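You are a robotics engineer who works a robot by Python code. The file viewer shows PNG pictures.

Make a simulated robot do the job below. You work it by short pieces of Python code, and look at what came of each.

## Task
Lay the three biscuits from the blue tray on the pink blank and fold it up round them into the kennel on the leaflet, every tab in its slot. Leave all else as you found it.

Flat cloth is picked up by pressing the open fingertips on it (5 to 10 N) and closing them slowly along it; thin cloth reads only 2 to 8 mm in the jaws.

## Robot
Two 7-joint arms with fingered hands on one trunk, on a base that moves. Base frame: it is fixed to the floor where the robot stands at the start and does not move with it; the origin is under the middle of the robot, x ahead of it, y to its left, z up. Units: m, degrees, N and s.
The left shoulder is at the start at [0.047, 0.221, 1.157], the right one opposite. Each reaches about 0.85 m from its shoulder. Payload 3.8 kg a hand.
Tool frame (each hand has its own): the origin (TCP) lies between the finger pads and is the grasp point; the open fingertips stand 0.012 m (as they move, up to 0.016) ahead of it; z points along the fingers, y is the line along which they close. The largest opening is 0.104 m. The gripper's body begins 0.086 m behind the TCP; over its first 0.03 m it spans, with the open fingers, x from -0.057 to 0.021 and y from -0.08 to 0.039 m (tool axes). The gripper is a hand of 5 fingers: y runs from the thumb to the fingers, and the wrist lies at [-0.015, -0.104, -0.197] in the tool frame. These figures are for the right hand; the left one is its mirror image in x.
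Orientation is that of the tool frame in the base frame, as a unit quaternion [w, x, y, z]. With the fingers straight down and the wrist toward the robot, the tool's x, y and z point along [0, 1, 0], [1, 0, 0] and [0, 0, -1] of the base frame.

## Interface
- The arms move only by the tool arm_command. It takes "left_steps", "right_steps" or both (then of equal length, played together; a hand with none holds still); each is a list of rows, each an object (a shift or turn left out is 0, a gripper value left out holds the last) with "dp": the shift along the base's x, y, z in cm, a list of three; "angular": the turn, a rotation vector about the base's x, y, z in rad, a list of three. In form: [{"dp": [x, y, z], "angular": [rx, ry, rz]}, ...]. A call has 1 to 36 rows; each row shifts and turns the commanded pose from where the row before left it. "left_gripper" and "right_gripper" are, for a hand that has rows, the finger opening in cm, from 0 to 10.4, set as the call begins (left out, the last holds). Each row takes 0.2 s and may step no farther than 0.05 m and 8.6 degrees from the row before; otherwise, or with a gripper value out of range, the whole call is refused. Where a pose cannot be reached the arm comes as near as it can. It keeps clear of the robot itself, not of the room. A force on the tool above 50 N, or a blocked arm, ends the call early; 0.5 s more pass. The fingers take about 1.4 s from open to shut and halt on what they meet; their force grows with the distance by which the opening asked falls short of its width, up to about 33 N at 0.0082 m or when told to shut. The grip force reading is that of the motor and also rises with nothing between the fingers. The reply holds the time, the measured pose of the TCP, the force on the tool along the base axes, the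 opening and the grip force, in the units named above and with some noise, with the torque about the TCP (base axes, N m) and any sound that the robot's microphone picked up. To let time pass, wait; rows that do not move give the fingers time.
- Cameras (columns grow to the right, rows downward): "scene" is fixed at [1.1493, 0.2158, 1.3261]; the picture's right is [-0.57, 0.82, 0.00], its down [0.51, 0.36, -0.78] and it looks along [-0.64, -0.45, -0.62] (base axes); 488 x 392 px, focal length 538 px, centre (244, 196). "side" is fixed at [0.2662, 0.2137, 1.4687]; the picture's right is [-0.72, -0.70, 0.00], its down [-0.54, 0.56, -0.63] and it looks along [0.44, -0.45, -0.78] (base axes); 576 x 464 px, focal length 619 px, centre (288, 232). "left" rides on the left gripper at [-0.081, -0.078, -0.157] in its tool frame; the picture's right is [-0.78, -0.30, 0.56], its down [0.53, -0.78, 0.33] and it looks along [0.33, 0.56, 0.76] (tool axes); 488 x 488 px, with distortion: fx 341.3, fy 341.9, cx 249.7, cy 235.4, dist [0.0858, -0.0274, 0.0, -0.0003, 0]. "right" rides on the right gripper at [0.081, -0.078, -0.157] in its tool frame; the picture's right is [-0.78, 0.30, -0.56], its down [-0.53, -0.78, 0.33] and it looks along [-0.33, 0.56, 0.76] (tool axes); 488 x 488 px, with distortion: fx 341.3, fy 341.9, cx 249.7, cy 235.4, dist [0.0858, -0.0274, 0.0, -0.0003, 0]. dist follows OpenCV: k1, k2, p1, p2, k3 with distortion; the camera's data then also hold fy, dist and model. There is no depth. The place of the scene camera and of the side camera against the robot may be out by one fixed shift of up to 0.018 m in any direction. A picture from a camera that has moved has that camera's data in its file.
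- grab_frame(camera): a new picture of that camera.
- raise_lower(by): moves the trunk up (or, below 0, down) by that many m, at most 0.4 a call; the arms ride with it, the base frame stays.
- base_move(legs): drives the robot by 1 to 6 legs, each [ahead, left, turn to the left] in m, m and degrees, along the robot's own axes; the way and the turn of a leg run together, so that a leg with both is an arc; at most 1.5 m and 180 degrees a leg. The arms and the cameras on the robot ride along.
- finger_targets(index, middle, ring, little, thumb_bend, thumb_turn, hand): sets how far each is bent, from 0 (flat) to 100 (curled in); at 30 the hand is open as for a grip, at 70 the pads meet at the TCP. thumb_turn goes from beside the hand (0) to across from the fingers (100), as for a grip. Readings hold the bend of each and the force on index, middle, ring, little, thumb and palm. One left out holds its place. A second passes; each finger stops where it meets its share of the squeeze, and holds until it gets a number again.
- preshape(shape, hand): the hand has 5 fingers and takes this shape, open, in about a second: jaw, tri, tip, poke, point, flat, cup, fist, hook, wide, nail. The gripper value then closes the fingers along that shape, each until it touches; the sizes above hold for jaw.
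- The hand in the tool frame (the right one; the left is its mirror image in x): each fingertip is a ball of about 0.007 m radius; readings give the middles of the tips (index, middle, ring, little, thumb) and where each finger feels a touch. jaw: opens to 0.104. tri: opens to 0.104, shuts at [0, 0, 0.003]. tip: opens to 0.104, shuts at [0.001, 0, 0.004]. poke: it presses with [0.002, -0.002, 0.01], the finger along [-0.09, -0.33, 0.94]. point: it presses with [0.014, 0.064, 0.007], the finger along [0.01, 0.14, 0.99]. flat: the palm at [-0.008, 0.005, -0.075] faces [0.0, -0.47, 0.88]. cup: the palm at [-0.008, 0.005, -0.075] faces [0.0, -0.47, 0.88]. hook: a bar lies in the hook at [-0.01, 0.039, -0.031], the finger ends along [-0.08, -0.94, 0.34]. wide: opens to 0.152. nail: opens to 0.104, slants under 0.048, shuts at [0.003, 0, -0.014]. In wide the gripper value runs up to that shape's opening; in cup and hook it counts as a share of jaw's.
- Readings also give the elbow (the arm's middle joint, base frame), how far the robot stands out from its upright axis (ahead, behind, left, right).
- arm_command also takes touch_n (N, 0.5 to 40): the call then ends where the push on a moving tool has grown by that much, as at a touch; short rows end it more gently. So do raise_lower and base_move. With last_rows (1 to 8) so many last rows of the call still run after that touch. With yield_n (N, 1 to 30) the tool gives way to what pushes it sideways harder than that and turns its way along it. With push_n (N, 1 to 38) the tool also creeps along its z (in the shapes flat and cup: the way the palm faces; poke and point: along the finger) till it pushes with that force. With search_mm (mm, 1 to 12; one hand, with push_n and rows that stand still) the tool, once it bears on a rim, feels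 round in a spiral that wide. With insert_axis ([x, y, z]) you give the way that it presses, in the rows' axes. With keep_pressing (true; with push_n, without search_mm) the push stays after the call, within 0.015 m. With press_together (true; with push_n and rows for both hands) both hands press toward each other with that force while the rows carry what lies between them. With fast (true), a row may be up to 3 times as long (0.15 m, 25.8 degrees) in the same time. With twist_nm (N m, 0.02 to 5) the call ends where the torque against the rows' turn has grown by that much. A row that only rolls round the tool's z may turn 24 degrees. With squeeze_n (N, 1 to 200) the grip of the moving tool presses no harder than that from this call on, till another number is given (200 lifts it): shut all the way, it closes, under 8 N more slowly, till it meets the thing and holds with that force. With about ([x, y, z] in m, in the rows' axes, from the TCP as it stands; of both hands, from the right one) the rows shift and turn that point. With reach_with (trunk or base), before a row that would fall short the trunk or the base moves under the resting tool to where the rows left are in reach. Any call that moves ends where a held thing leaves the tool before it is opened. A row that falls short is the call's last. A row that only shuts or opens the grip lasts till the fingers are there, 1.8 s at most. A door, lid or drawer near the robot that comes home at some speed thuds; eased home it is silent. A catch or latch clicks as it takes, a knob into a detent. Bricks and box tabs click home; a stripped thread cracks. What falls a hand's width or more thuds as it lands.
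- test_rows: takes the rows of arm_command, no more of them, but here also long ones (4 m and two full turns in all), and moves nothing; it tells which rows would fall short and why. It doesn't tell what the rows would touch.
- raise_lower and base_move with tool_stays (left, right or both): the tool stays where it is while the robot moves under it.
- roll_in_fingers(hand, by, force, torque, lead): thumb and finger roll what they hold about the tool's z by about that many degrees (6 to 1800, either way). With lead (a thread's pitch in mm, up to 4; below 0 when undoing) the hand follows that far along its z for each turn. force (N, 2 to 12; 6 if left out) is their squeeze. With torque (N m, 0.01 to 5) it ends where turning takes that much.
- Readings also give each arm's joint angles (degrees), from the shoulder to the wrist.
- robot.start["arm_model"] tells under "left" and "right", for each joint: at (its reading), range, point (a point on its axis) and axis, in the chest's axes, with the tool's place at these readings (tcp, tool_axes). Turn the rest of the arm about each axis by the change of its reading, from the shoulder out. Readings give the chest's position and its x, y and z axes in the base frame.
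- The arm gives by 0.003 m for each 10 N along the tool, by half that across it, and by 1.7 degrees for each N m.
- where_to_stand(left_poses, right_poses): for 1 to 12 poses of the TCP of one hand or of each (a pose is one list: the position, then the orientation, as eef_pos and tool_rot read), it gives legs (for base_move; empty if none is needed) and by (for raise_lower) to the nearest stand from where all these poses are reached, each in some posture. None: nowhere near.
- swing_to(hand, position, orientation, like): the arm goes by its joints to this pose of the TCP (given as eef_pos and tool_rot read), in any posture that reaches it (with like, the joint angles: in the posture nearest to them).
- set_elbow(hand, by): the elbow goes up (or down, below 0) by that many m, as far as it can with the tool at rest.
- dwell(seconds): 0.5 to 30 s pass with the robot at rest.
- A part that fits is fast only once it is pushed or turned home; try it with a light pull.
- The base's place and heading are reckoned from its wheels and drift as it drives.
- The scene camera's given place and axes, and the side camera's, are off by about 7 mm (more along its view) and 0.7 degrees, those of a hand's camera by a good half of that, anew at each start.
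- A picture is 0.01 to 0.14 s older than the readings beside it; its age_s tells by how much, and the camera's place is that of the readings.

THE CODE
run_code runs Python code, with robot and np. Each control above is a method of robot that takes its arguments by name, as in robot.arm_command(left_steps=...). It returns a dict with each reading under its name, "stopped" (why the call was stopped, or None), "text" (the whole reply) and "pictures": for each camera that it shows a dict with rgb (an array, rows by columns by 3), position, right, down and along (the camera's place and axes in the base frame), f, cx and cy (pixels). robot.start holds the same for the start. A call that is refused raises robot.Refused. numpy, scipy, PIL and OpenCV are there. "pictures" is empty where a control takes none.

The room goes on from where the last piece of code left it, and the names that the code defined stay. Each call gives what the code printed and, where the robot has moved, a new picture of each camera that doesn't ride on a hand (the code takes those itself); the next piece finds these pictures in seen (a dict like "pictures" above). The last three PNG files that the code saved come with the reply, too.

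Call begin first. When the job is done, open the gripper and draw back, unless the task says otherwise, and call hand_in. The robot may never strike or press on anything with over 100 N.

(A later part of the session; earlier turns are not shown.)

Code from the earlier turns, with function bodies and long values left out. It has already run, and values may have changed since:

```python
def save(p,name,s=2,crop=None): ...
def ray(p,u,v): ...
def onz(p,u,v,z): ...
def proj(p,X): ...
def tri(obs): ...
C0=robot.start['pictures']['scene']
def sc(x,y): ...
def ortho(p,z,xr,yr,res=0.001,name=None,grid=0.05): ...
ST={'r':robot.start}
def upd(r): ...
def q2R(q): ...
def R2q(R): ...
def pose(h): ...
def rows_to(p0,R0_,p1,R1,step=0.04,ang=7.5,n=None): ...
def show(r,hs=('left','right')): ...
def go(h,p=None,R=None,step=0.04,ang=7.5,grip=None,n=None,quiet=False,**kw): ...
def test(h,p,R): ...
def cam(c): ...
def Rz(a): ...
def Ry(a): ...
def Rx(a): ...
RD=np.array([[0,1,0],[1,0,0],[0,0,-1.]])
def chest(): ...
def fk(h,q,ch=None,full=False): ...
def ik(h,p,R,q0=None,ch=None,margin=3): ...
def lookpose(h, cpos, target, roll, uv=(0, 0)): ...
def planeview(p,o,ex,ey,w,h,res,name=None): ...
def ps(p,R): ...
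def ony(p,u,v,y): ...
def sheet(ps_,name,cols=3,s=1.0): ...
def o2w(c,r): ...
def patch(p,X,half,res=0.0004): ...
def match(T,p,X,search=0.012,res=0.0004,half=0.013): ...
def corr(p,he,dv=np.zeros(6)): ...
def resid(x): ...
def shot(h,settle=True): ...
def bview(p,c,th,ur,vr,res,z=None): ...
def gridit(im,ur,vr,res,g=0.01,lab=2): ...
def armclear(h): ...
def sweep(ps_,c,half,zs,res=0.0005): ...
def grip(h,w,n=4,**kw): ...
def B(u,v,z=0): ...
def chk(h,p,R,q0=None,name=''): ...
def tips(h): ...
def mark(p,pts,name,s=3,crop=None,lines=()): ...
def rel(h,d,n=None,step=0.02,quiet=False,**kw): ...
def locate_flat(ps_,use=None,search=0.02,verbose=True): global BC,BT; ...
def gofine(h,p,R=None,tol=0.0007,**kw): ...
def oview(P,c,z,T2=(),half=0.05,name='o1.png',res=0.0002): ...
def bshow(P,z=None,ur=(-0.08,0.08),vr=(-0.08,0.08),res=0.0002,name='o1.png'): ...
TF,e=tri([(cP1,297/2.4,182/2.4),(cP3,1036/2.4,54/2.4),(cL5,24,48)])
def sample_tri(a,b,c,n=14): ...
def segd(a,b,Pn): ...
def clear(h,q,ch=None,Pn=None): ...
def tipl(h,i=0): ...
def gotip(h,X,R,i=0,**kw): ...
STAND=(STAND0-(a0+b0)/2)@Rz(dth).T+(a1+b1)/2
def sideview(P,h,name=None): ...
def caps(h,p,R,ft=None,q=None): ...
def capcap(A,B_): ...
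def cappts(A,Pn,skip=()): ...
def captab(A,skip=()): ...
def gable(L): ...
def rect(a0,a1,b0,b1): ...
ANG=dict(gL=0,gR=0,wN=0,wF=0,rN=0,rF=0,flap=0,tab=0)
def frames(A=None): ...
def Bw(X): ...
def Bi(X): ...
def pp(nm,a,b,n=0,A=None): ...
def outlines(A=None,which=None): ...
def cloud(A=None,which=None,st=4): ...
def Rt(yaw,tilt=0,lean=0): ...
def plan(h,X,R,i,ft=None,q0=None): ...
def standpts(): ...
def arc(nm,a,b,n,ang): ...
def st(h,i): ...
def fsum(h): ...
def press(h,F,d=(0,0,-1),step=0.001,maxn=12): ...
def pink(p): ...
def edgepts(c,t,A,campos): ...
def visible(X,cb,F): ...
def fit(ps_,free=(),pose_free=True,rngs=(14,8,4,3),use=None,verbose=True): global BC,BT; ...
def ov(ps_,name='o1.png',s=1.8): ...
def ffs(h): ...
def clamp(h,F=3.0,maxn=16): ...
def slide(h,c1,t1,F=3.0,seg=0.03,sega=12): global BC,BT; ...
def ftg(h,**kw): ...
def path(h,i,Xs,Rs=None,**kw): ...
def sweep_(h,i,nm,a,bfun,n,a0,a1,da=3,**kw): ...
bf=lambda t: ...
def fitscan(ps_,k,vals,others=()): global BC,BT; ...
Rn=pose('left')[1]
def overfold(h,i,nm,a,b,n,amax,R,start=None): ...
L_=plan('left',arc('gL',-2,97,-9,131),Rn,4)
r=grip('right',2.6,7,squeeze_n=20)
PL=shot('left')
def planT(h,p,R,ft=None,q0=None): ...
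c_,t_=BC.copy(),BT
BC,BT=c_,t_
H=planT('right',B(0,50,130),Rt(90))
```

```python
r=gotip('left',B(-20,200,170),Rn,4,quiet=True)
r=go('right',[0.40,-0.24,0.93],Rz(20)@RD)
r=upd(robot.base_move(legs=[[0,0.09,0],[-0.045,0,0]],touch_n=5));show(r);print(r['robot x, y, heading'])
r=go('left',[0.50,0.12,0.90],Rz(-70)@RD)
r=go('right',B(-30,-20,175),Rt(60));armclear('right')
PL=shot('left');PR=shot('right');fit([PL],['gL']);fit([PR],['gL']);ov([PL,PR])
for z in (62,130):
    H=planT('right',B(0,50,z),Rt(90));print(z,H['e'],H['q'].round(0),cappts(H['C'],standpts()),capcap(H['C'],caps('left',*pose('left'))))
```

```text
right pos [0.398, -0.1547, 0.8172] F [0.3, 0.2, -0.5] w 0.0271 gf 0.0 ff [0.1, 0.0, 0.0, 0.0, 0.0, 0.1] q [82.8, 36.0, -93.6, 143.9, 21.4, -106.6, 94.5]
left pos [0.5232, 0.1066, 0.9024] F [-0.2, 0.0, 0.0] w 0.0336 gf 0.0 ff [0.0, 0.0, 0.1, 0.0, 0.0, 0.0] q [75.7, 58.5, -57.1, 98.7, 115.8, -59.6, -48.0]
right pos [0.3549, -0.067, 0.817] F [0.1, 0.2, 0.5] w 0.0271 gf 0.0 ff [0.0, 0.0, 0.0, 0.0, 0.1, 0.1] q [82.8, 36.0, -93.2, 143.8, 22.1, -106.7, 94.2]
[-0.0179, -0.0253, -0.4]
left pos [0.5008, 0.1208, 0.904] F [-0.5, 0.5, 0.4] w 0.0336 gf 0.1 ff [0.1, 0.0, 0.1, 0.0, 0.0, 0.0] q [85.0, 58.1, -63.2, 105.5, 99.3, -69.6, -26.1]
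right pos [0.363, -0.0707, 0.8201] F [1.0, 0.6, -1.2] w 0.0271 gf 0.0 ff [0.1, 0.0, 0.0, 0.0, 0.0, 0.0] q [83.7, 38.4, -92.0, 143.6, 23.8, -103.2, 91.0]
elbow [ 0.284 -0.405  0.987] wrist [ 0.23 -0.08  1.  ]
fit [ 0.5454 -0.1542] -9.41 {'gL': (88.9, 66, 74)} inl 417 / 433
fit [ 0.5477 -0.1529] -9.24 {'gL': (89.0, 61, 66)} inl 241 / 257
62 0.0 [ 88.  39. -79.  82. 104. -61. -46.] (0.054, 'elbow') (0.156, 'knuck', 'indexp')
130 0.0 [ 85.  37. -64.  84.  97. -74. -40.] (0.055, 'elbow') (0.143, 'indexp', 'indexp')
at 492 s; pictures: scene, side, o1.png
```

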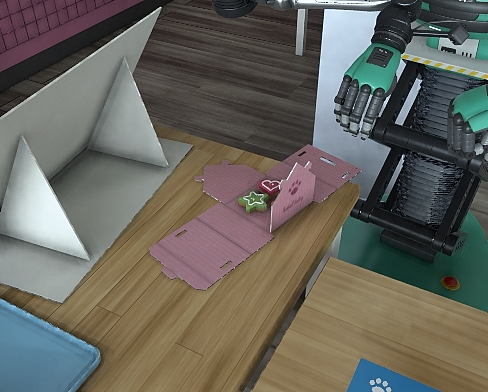

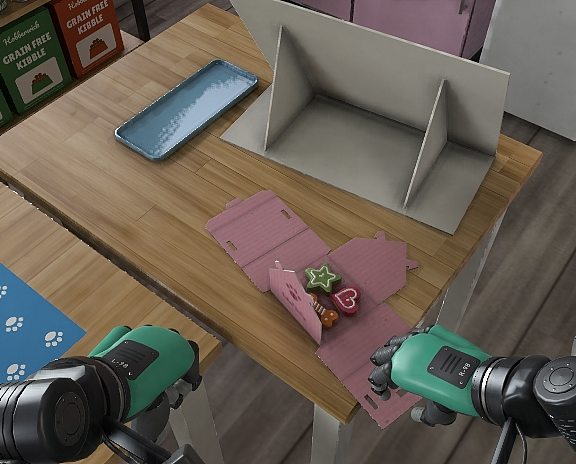

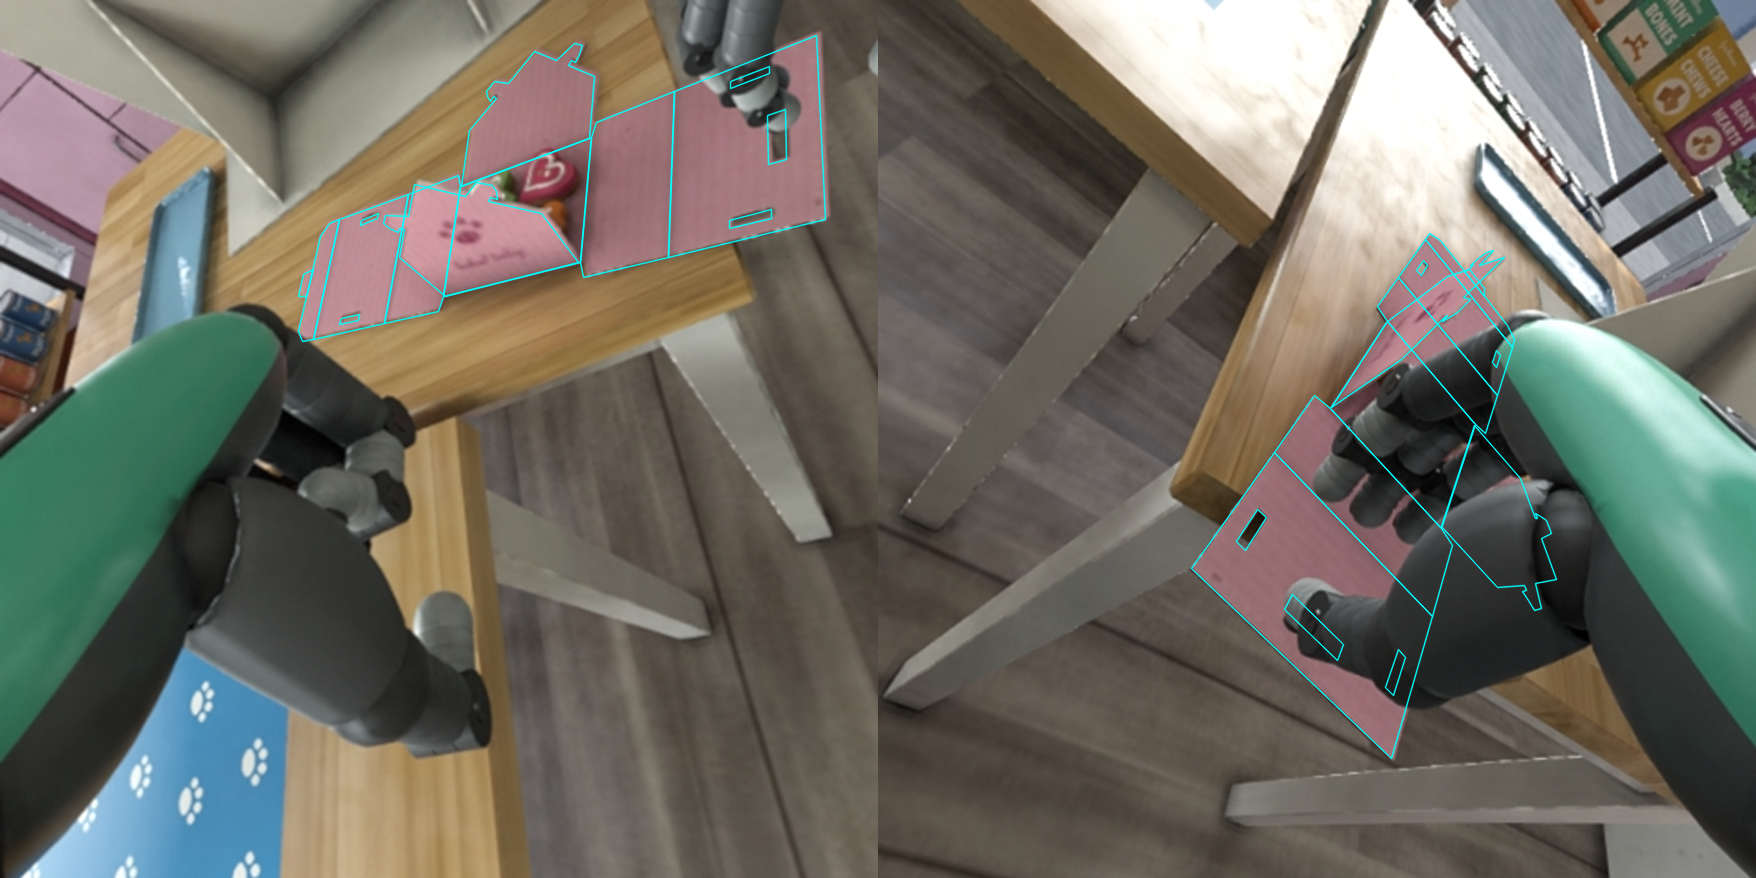

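```python
print(r['text'][-700:]);print([k for k in r.keys()])
p,R=pose('right');print(R)
test('right',p+[0.06,-0.04,0.04],R)
```

```text
01, 0.0043], [-0.0113, 0.0197, 0.0043], [-0.0268, 0.0206, 0.0003], [-0.0432, 0.0239, -0.0119], [0.0001, -0.0212, 0.0026]]
right_joint angles: [83.7, 38.4, -92.0, 143.6, 23.8, -103.2, 91.0]
right_elbow: [0.285, -0.4056, 0.9883]
right hand out of reach, approached as far as the arm can: row 1 (row 1: joint 4 at its end (1 is at the shoulder); short by 0.02 m and 5.0 degrees)
right joints allow a turn about the tool's z of: [60.0, 0.0]
trunk travel left (down, up): [-0.159, 0.298]
robot x, y, heading: [-0.0179, -0.0253, -0.4]
stands out: [0.586, 0.369, 0.531, 0.438]
chest position: [0.016, -0.0231, 1.0802]
chest axes: [[0.9731, -0.0088, -0.2301], [0.009, 1.0, -0.0001], [0.2301, -0.002, 0.9732]]
['stopped', 'text', 'time', 'left_eef_pos', 'left_tool_rot', 'left_force', 'left_ft_torque', 'left_grip_width', 'left_grasp_force', 'left_shape', 'left_bend', 'left_finger forces', 'left_fingertips', 'left_joint angles', 'left_elbow', 'right_eef_pos', 'right_tool_rot', 'right_force', 'right_ft_torque', 'right_grip_width', 'right_grasp_force', 'right_shape', 'right_bend', 'right_finger forces', 'right_fingertips', 'right_joint angles', 'right_elbow', 'right hand out of reach, approached as far as the arm can', "right joints allow a turn about the tool's z of", 'trunk travel left (down, up)', 'robot x, y, heading', 'stands out', 'chest position', 'chest axes', 'pictures']
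[[-0.0732  0.9843  0.1604]
 [ 0.9944  0.0844 -0.0641]
 [-0.0766  0.1548 -0.985 ]]
every row is in reach
right fingertips at the last pose, as now bent (base frame): [[0.443, -0.103, 0.86], [0.444, -0.12, 0.861], [0.446, -0.135, 0.866], [0.447, -0.15, 0.88], [0.403, -0.112, 0.855]]
at 492 s; pictures: scene, side
```

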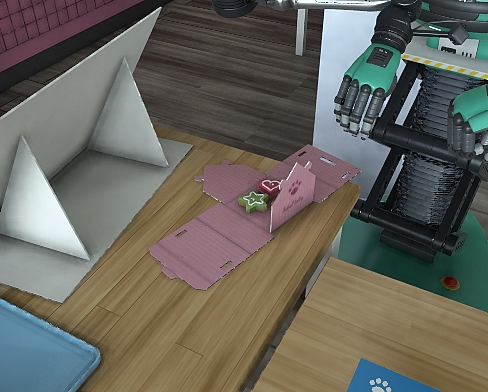

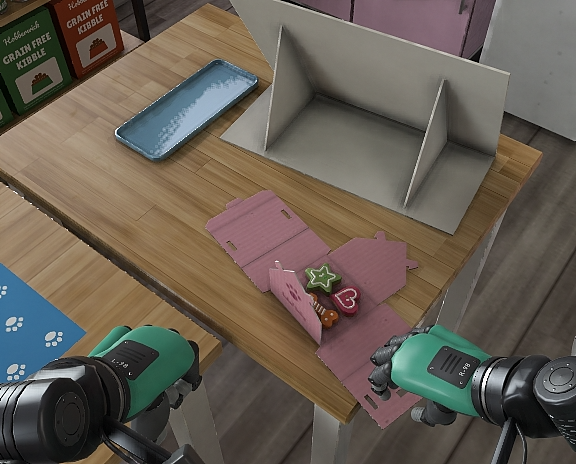

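```python
class Short(Exception): pass
def upd(r):
    if 'left_eef_pos' in r: ST['r']=r
    for k in r:
        if 'out of reach' in k: raise Short(k+': '+str(r[k]))
    return r
r=rel('right',[0.07,-0.05,0.05],n=4)
r=go('right',B(-40,-10,180),Rt(30))
r=go('right',B(-10,20,170),Rt(90));armclear('right')
PR=shot('right');PL=shot('left',False);fit([PR],['gL']);ov([PL,PR])
```

```text
right pos [0.4331, -0.1203, 0.8729] F [-0.7, -0.8, -0.1] w 0.0271 gf 0.1 ff [0.0, 0.1, 0.0, 0.0, 0.0, 0.0] q [89.8, 51.0, -81.7, 139.3, 36.9, -91.3, 78.1]
right pos [0.5046, -0.1564, 0.9167] F [1.1, -0.2, -0.4] w 0.0271 gf 0.1 ff [0.0, 0.0, 0.0, 0.1, 0.0, 0.1] q [93.6, 56.9, -72.1, 119.6, 66.2, -72.8, 42.1]
right pos [0.5424, -0.1308, 0.9124] F [-0.7, -0.2, 0.7] w 0.0271 gf 0.0 ff [0.1, 0.0, 0.0, 0.1, 0.0, 0.0] q [92.5, 42.8, -68.5, 87.2, 104.8, -74.7, -40.3]
elbow [ 0.282 -0.424  1.038] wrist [ 0.541 -0.235  1.11 ]
fit [ 0.5446 -0.1521] -9.56 {'gL': (89.0, 67, 68)} inl 181 / 190
at 498 s; pictures: scene, side, o1.png
```

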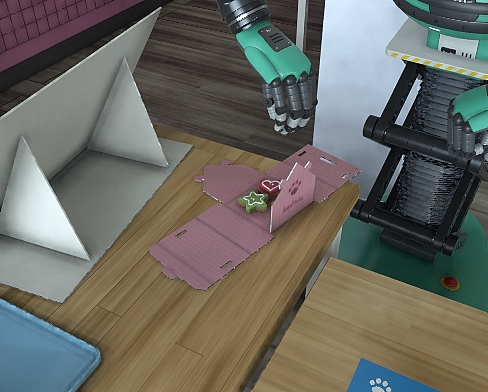

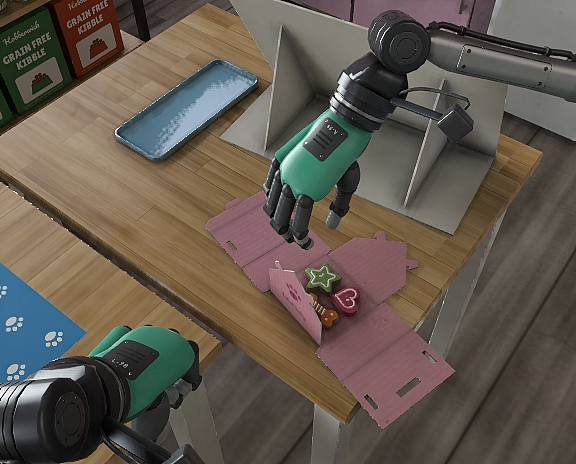

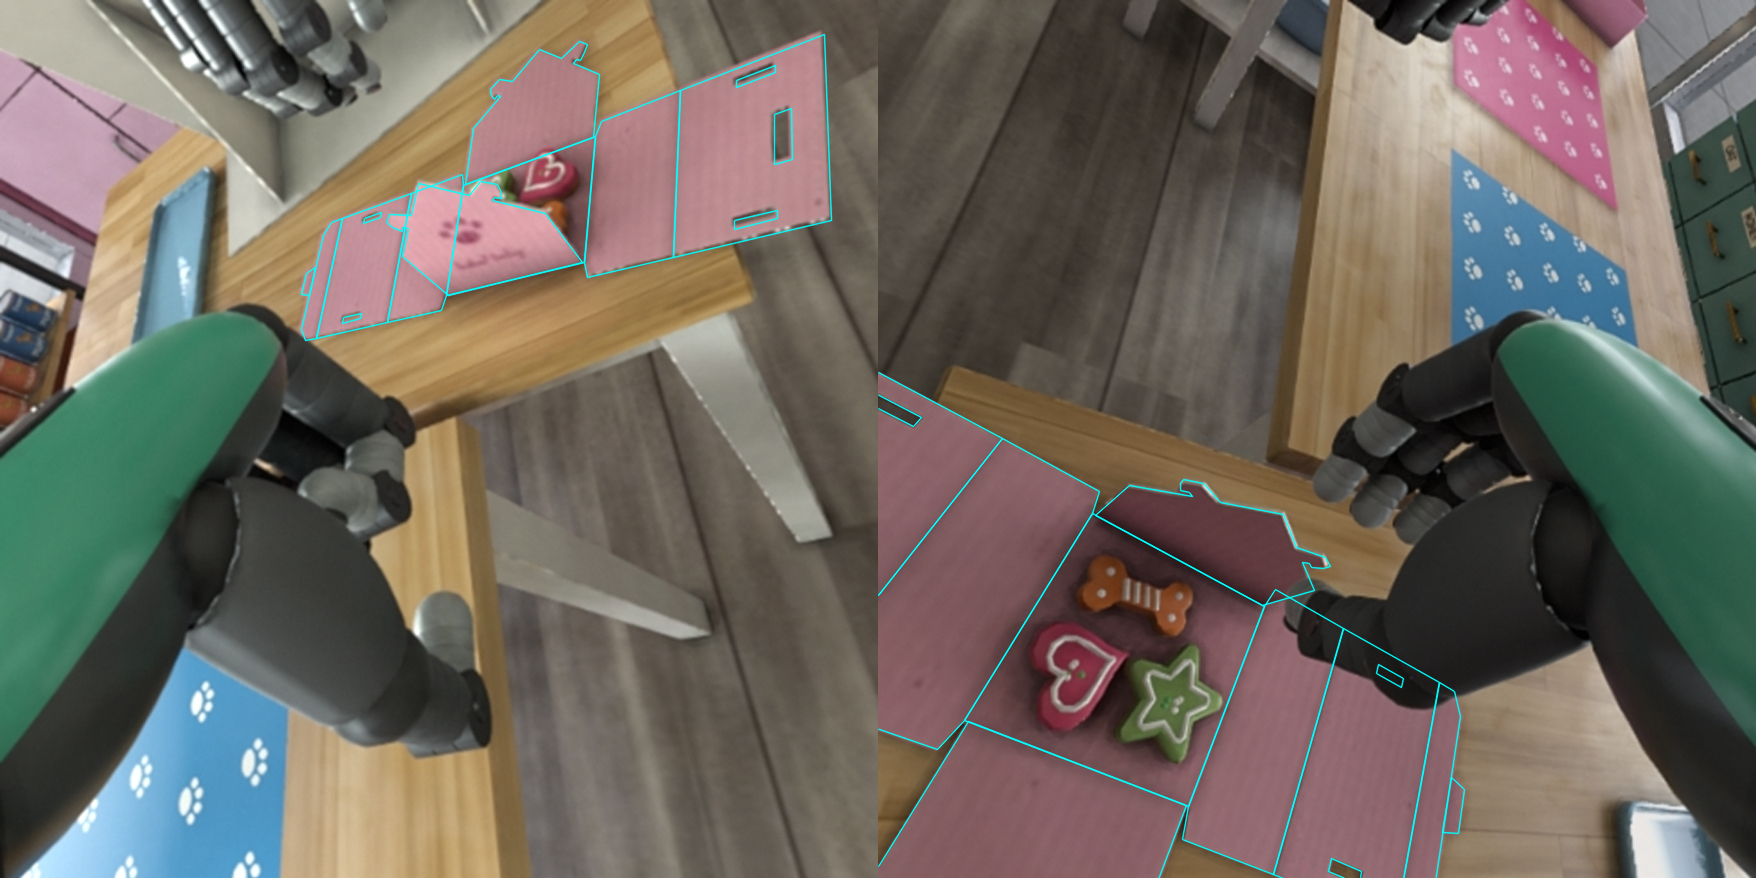

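```python
r=go('right',B(0,51,135),Rt(90),step=0.015)
r=go('right',B(0,51,60),Rt(90),step=0.008,touch_n=3);print(Bi(pose('right')[0]))
r=grip('right',0,6,squeeze_n=5);show(r,['right'])
def steer(h,c1,t1,m=None,dz=0):
    global BC,BT
    c1=np.array([c1[0],c1[1],BC[2]]);m=m or int(max(2,np.ceil(np.linalg.norm(c1-BC)/0.003),np.ceil(abs(t1-BT)/1.5)))
    dc=c1-BC;dt=t1-BT;p,R=pose(h);off=p-BC;off[2]=0;rows=[]
    for j in range(m):
        d=dc/m+Rz(dt*(j+1)/m)@off-Rz(dt*j/m)@off+[0,0,dz/m]
        rows.append({'dp':[float(t) for t in d*100],'angular':[0,0,float(np.radians(dt/m))]})
    while rows:
        r=upd(robot.arm_command(**{h+'_steps':rows[:36]},touch_n=5));rows=rows[36:]
        if r.get('stopped'): print(r['stopped']);break
    BC=c1;BT=t1;show(r,[h])
steer('right',(0.542,-0.127),-12)
PL=shot('left');fit([PL],['gL']);PR=shot('right',False);ov([PL,PR])
```

```text
right pos [0.5527, -0.1031, 0.8752] F [-0.1, -0.1, -0.7] w 0.0271 gf 0.0 ff [0.0, 0.0, 0.1, 0.1, 0.0, 0.0] q [89.5, 38.6, -70.1, 84.9, 101.2, -70.3, -39.8]
right pos [0.5523, -0.1017, 0.8] F [-0.4, 0.8, 0.2] w 0.0271 gf 0.0 ff [0.0, 0.0, 0.1, 0.0, 0.0, 0.0] q [83.3, 37.8, -73.3, 82.9, 98.3, -64.0, -43.8]
[-0.7631 50.9412 59.7   ]
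right pos [0.5522, -0.1016, 0.8001] F [-0.7, -0.2, -1.2] w 0.0008 gf 5.3 ff [2.6, 1.1, 0.4, 0.0, 4.0, 0.0] q [83.3, 37.8, -73.3, 82.9, 98.3, -64.0, -43.8]
right pos [0.5539, -0.0761, 0.8] F [-0.3, -0.7, 0.7] w 0.0 gf 4.8 ff [2.5, 1.3, 0.3, 0.0, 4.0, 0.1] q [83.7, 35.1, -74.0, 83.1, 95.4, -62.2, -38.4]
fit [ 0.5362 -0.1316] -19.69 {'gL': (85.6, 33, 50)} inl 361 / 387
at 509 s; pictures: scene, side, o1.png
```

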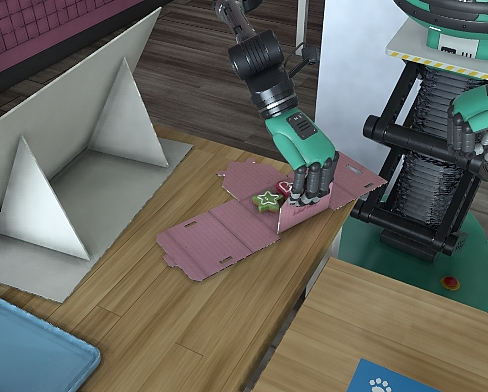

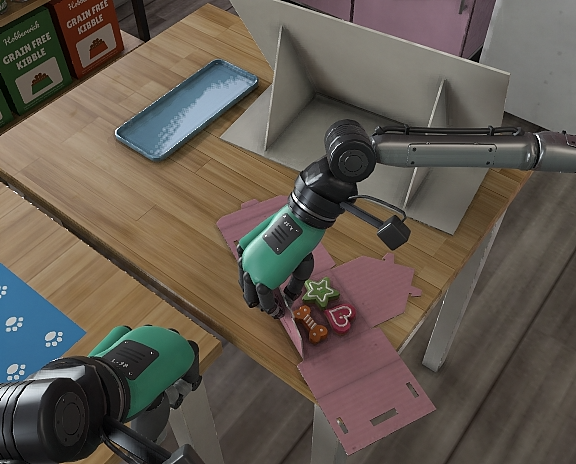

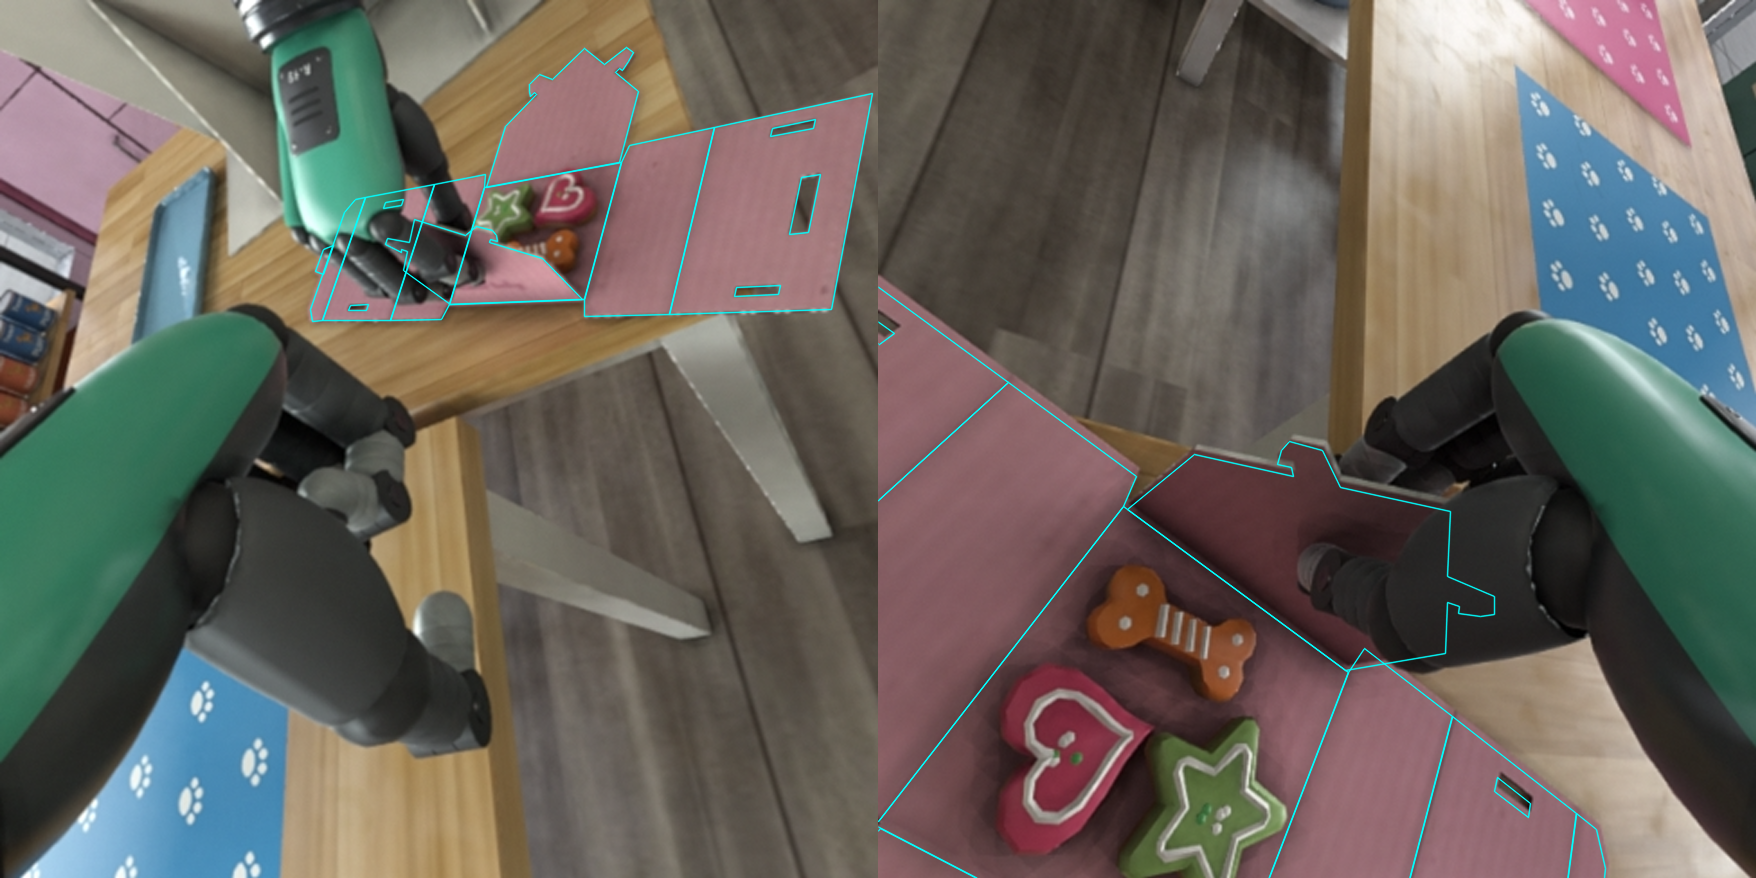

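```python
for c,t in (((0.537,-0.124),-37),((0.536,-0.120),-54),((0.533,-0.116),-70)):
    steer('right',c,t)
    PL=shot('left');fit([PL],['gL']);print(Bi(pose('right')[0]).round(1))
PR=shot('right',False);ov([PL,PR])
```

```text
right pos [0.5691, -0.0774, 0.801] F [0.3, -0.2, 0.3] w 0.0 gf 4.6 ff [2.1, 1.4, 0.6, 0.0, 4.3, 0.0] q [85.2, 37.0, -77.4, 87.1, 85.0, -55.1, -15.7]
fit [ 0.5376 -0.1263] -36.19 {'gL': (84.9, 29, 66)} inl 296 / 340
[-3.4 58.  60.7]
right pos [0.5801, -0.0829, 0.8006] F [-0.1, 1.0, 0.4] w 0.0 gf 5.2 ff [1.8, 1.6, 0.4, 0.1, 3.9, 0.0] q [85.8, 37.9, -79.0, 91.3, 70.1, -54.1, 10.5]
fit [ 0.5365 -0.1197] -53.58 {'gL': (85.7, 3, 3)} inl 352 / 372
[-3.7 56.7 60.1]
right pos [0.5851, -0.0942, 0.801] F [0.5, -0.3, -0.5] w 0.0 gf 5.3 ff [1.9, 1.8, 0.4, 0.0, 4.1, 0.1] q [86.4, 38.4, -80.5, 95.1, 57.2, -58.4, 34.1]
fit [ 0.5327 -0.1158] -70.31 {'gL': (85.5, 53, 57)} inl 386 / 407
[-2.8 56.7 60.6]
at 518 s; pictures: scene, side, o1.png
```

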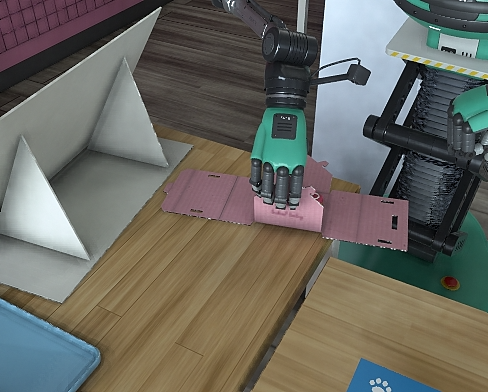

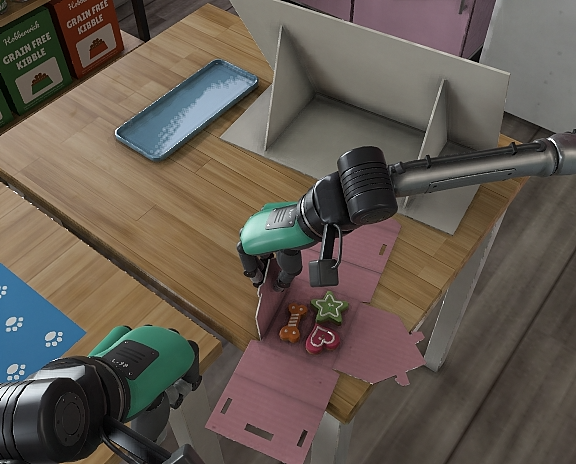

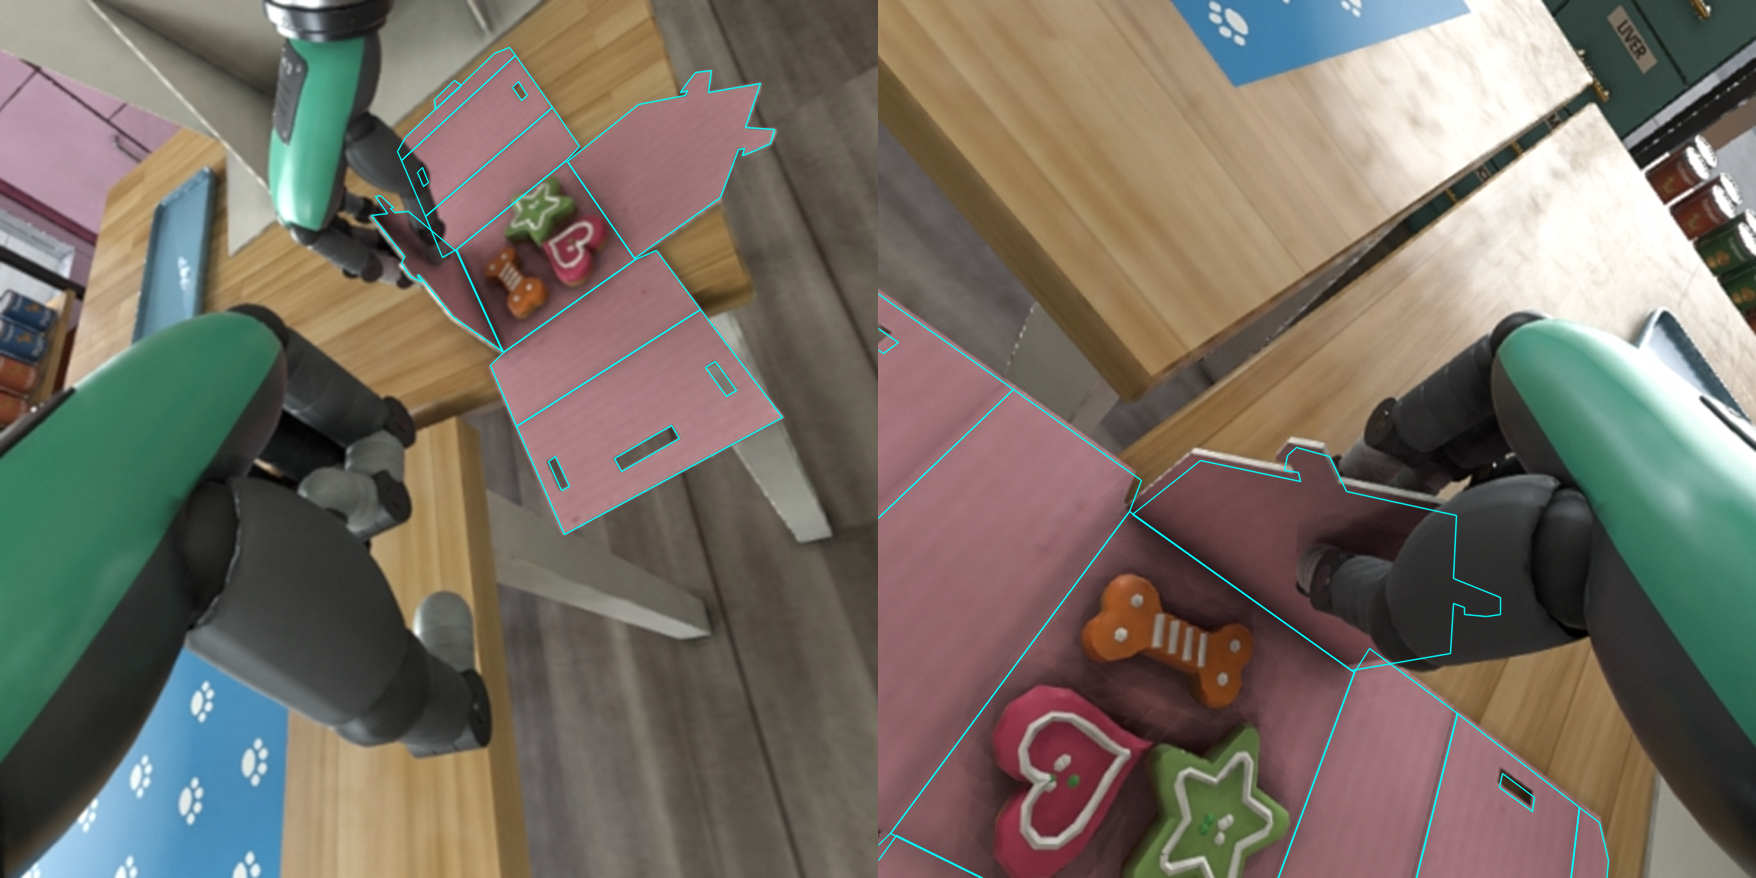

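```python
r=grip('right',2.6,6,squeeze_n=20)
r=rel('right',[0,0,0.10],n=10,touch_n=3)
r=upd(robot.raise_lower(by=0.08,tool_stays='both'));print(r['chest position'])
r=go('right',[0.47,-0.20,0.90],Rt(80))
def thumbshape(h):
    upd(robot.preshape(shape='nail',hand=h));grip(h,4.0,6,squeeze_n=20)
    upd(robot.finger_targets(hand=h,index=100,middle=100,ring=100,little=100));upd(robot.dwell(seconds=1.5))
    print(h,ST['r'][h+'_bend'],np.array(ST['r'][h+'_fingertips']).round(3).tolist())
def twoshape(h):
    upd(robot.preshape(shape='jaw',hand=h));grip(h,10.4,5,squeeze_n=20)
    upd(robot.finger_targets(hand=h,index=27,middle=27,ring=100,little=100));upd(robot.dwell(seconds=1.5))
    upd(robot.finger_targets(hand=h,thumb_bend=100,thumb_turn=100));upd(robot.dwell(seconds=2))
    print(h,ST['r'][h+'_bend'],np.array(ST['r'][h+'_fingertips']).round(3).tolist())
thumbshape('right');twoshape('left')
PL=shot('left');PR=shot('right',False);fit([PL],['gL']);fit([PR],['gL']);ov([PL,PR])
```

```text
right pos [0.5862, -0.0938, 0.8983] F [0.1, -0.8, 0.9] w 0.027 gf 0.1 ff [0.0, 0.1, 0.0, 0.2, 0.1, 0.0] q [94.8, 38.4, -75.4, 96.7, 65.8, -68.2, 31.8]
[-0.0156, -0.0238, 1.1658]
right pos [0.4688, -0.2003, 0.9007] F [0.3, -0.1, 0.3] w 0.0265 gf 0.1 ff [0.0, 0.0, 0.0, 0.0, 0.1, 0.1] q [77.5, 63.6, -80.2, 122.6, 48.5, -64.5, 55.4]
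right [99.0, 100.0, 100.0, 100.0, 43.0, 100.0] [[0.005, -0.007, -0.056], [-0.011, -0.008, -0.057], [-0.024, -0.01, -0.062], [-0.035, -0.01, -0.067], [0.001, -0.028, -0.014]]
left [28.0, 27.0, 100.0, 96.0, 95.0, 100.0] [[-0.006, 0.061, 0.003], [0.011, 0.065, 0.004], [0.024, -0.01, -0.062], [0.034, -0.016, -0.061], [-0.01, 0.034, -0.029]]
fit [ 0.5325 -0.115 ] -70.76 {'gL': (85.2, 59, 62)} inl 432 / 450
fit [ 0.5341 -0.1124] -70.8 {'gL': (84.9, 76, 79)} inl 280 / 293
at 543 s; pictures: scene, side, o1.png
```

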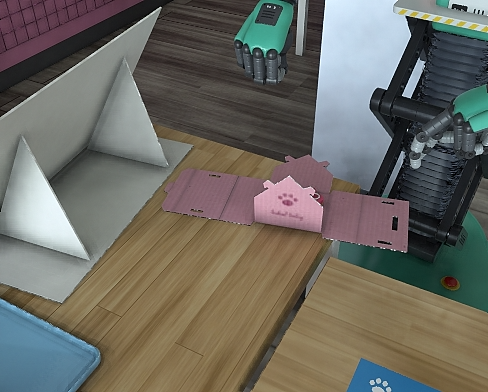

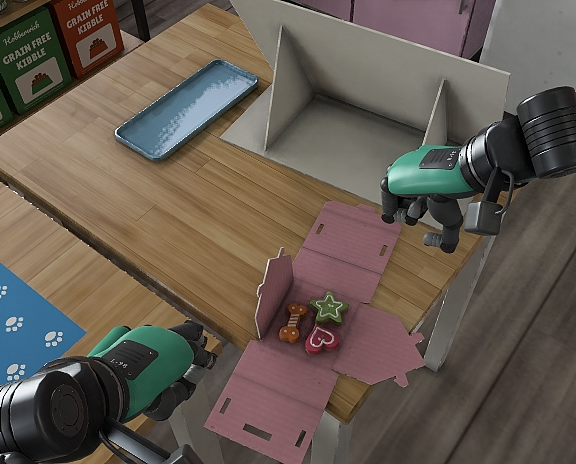

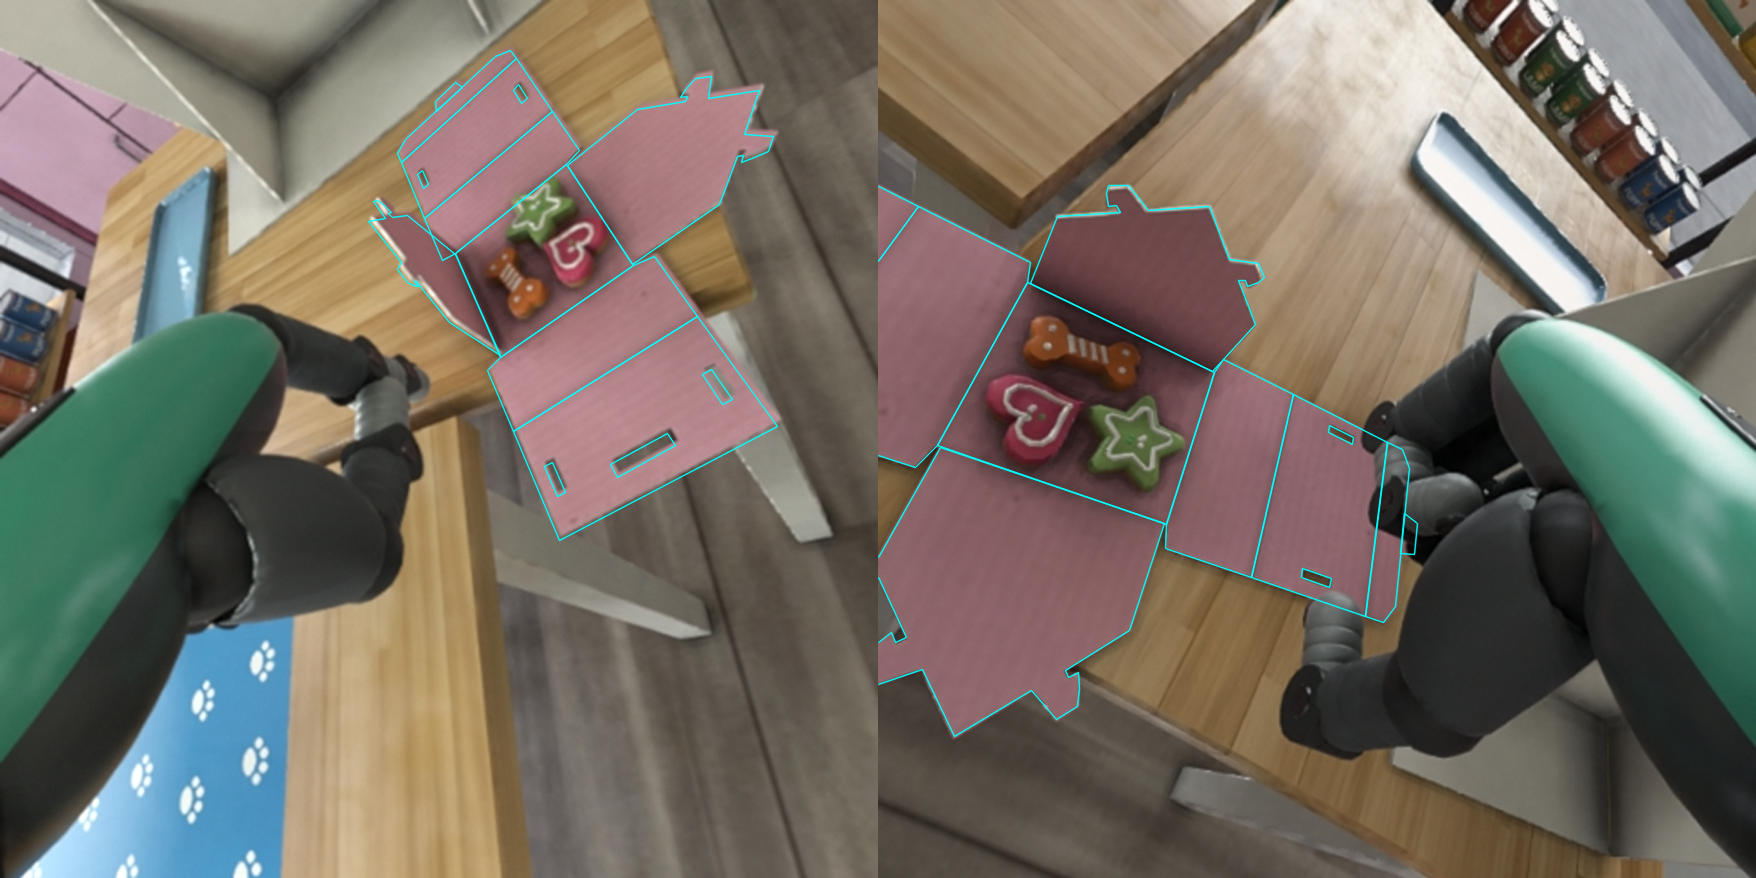

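```python
for hy in (-10,-30):
  Rh=Rt(hy,-10,4)
  H=plan('left',B(-70,-28,7),Rh,0);print('hold',hy,H['e'],H['q'].round(0),captab(H['C'],('index','middle')),cappts(H['C'],cloud({'gR':128},['gR','gL'])))
  for yaw in (90,110):
    for ang,b,tilt in ((0,95,-15),(45,96,-18),(90,97,-25),(128,97,-33)):
        L_=plan('right',arc('gR',2,b,-10,ang),Rt(yaw,tilt),4)
        print(' ',yaw,ang,L_['e'],L_['q'].round(0),capcap(L_['C'],H['C']),cappts(L_['C'],cloud({'gR':ang},['gR']),('thumb',)),cappts(L_['C'],cloud(None,['gL'])),cappts(L_['C'],standpts()))
```

```text
hold -10 0.0 [ 57.  37. -74.  83.  96. -40. -57.] (0.027, 'thumb') (0.012, 'middle')
  90 0 0.0 [ 47.  57. -85. 115.  -8. -42.  79.] (0.076, 'indexp', 'index') (0.003, 'thumbp') (0.136, 'indexp') (0.193, 'littlep')
  90 45 0.0 [ 55.  61. -84. 123.   0. -46.  75.] (0.079, 'index', 'indexp') (0.01, 'thumbbase') (0.125, 'index') (0.208, 'littlep')
  90 90 0.0 [ 57.  55. -79. 116.  -0. -44.  74.] (0.079, 'thumb', 'indexp') (0.011, 'index') (0.073, 'index') (0.19, 'elbow')
  90 128 0.0 [ 52.  45. -73. 103. -13. -37.  79.] (0.062, 'thumbp', 'middlep') (0.018, 'thumbp') (0.022, 'index') (0.174, 'elbow')
  110 0 0.0 [ 47.  60. -82. 111.  11. -21.  51.] (0.07, 'indexp', 'index') (0.006, 'thumbp') (0.125, 'littlep') (0.208, 'little')
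  110 45 0.0 [ 57.  64. -84. 118.  20. -24.  48.] (0.071, 'index', 'indexp') (0.011, 'thumbbase') (0.113, 'littlep') (0.186, 'wrist')
  110 90 0.0 [ 60.  58. -80. 111.  23. -20.  46.] (0.079, 'thumb', 'indexp') (0.013, 'index') (0.068, 'littlep') (0.16, 'wrist')
  110 128 0.0 [ 53.  47. -71.  96.  20. -11.  42.] (0.067, 'thumb', 'middlep') (0.017, 'thumbp') (0.021, 'middle') (0.154, 'fore')
hold -30 0.0 [ 60.  25. -68.  61. 106. -62. -86.] (0.027, 'thumb') (0.007, 'middle')
  90 0 0.0 [ 47.  57. -85. 115.  -8. -42.  79.] (0.077, 'indexp', 'index') (0.003, 'thumbp') (0.136, 'indexp') (0.193, 'littlep')
  90 45 0.0 [ 55.  61. -84. 123.   0. -46.  75.] (0.08, 'index', 'indexp') (0.01, 'thumbbase') (0.125, 'index') (0.208, 'littlep')
  90 90 0.0 [ 57.  55. -79. 116.  -0. -44.  74.] (0.08, 'thumb', 'middlep') (0.011, 'index') (0.073, 'index') (0.19, 'elbow')
  90 128 0.0 [ 52.  45. -73. 103. -13. -37.  79.] (0.057, 'thumbp', 'middlep') (0.018, 'thumbp') (0.022, 'index') (0.174, 'elbow')
  110 0 0.0 [ 47.  60. -82. 111.  11. -21.  51.] (0.071, 'indexp', 'index') (0.006, 'thumbp') (0.125, 'littlep') (0.208, 'little')
  110 45 0.0 [ 57.  64. -84. 118.  20. -24.  48.] (0.072, 'index', 'indexp') (0.011, 'thumbbase') (0.113, 'littlep') (0.186, 'wrist')
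  110 90 0.0 [ 60.  58. -80. 111.  23. -20.  46.] (0.079, 'index', 'knuck') (0.013, 'index') (0.068, 'littlep') (0.16, 'wrist')
  110 128 0.0 [ 53.  47. -71.  96.  20. -11.  42.] (0.061, 'index', 'knuck') (0.017, 'thumbp') (0.021, 'middle') (0.154, 'fore')
at 543 s; pictures: none, as the robot has not moved
```

```python
def level2(h,yaw,tilt,i=0,j=1):
    ls=np.arange(-14,14.1,0.5);d=[abs((Rt(yaw,tilt,l)@(tipl(h,i)-tipl(h,j)))[2]) for l in ls];return Rt(yaw,tilt,ls[int(np.argmin(d))])
cL=(np.array([0.5325,-0.115,0.7403]),-70.76);cR=(BC.copy(),BT)
BC,BT=cL
Rh=level2('left',0,-10)
r=gotip('left',B(-85,-26,70),Rh,step=0.025,quiet=True)
r=gotip('left',B(-71,-26,16),Rh,step=0.012,quiet=True)
r=rel('left',[0,0,-0.016],n=10,touch_n=1.5,quiet=True);press('left',9);st('left',0)
BC,BT=cR
Rn=Rt(95,-15);yv=Rn[:,1].copy();yv[2]=0;yv/=np.linalg.norm(yv)
X1=arc('gR',1,95,-13,0)
r=gotip('right',X1-yv*0.032+[0,0,0.07],Rn,4,step=0.025,quiet=True)
PR=shot('right');fit([PR],['gR']);ANG['gR']=0
X1=arc('gR',1,95,-13,0)
r=gotip('right',X1-yv*0.032,Rn,4,step=0.006,touch_n=3,quiet=True);st('right',4)
r=gotip('right',X1,Rn,4,step=0.004,touch_n=3,quiet=True);st('right',4)
PL=shot('left');PR=shot('right',False);ov([PL,PR]);st('left',0)
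```

```text
press left 11 [7.2, 1.6, 0.1, 0.1, 0.0, 0.1] [-0.9, 2.2, 9.0]
left tip [-66.3 -25.9   6.5] F(u,v,z) [-2.4 -0.1  9. ] ff [7.2, 1.6, 0.1, 0.1, 0.0, 0.1] 
fit [ 0.5335 -0.1129] -70.41 {'gR': (0.9, 62, 64)} inl 257 / 273
right tip [   4.3 -180.   -14.6] F(u,v,z) [-0.3 -0.1 -0.3] ff [0.0, 0.0, 0.1, 0.0, 0.0, 0.0] 
right tip [   1.3 -142.7  -13. ] F(u,v,z) [ 0.2 -1.6  0.6] ff [0.1, 0.1, 0.0, 0.0, 1.1, 0.0] 
left tip [-64.6 -26.5   6.8] F(u,v,z) [-0.1 -0.2  9.2] ff [5.5, 4.2, 0.0, 0.0, 0.0, 0.0]
at 565 s; pictures: scene, side, o1.png
```

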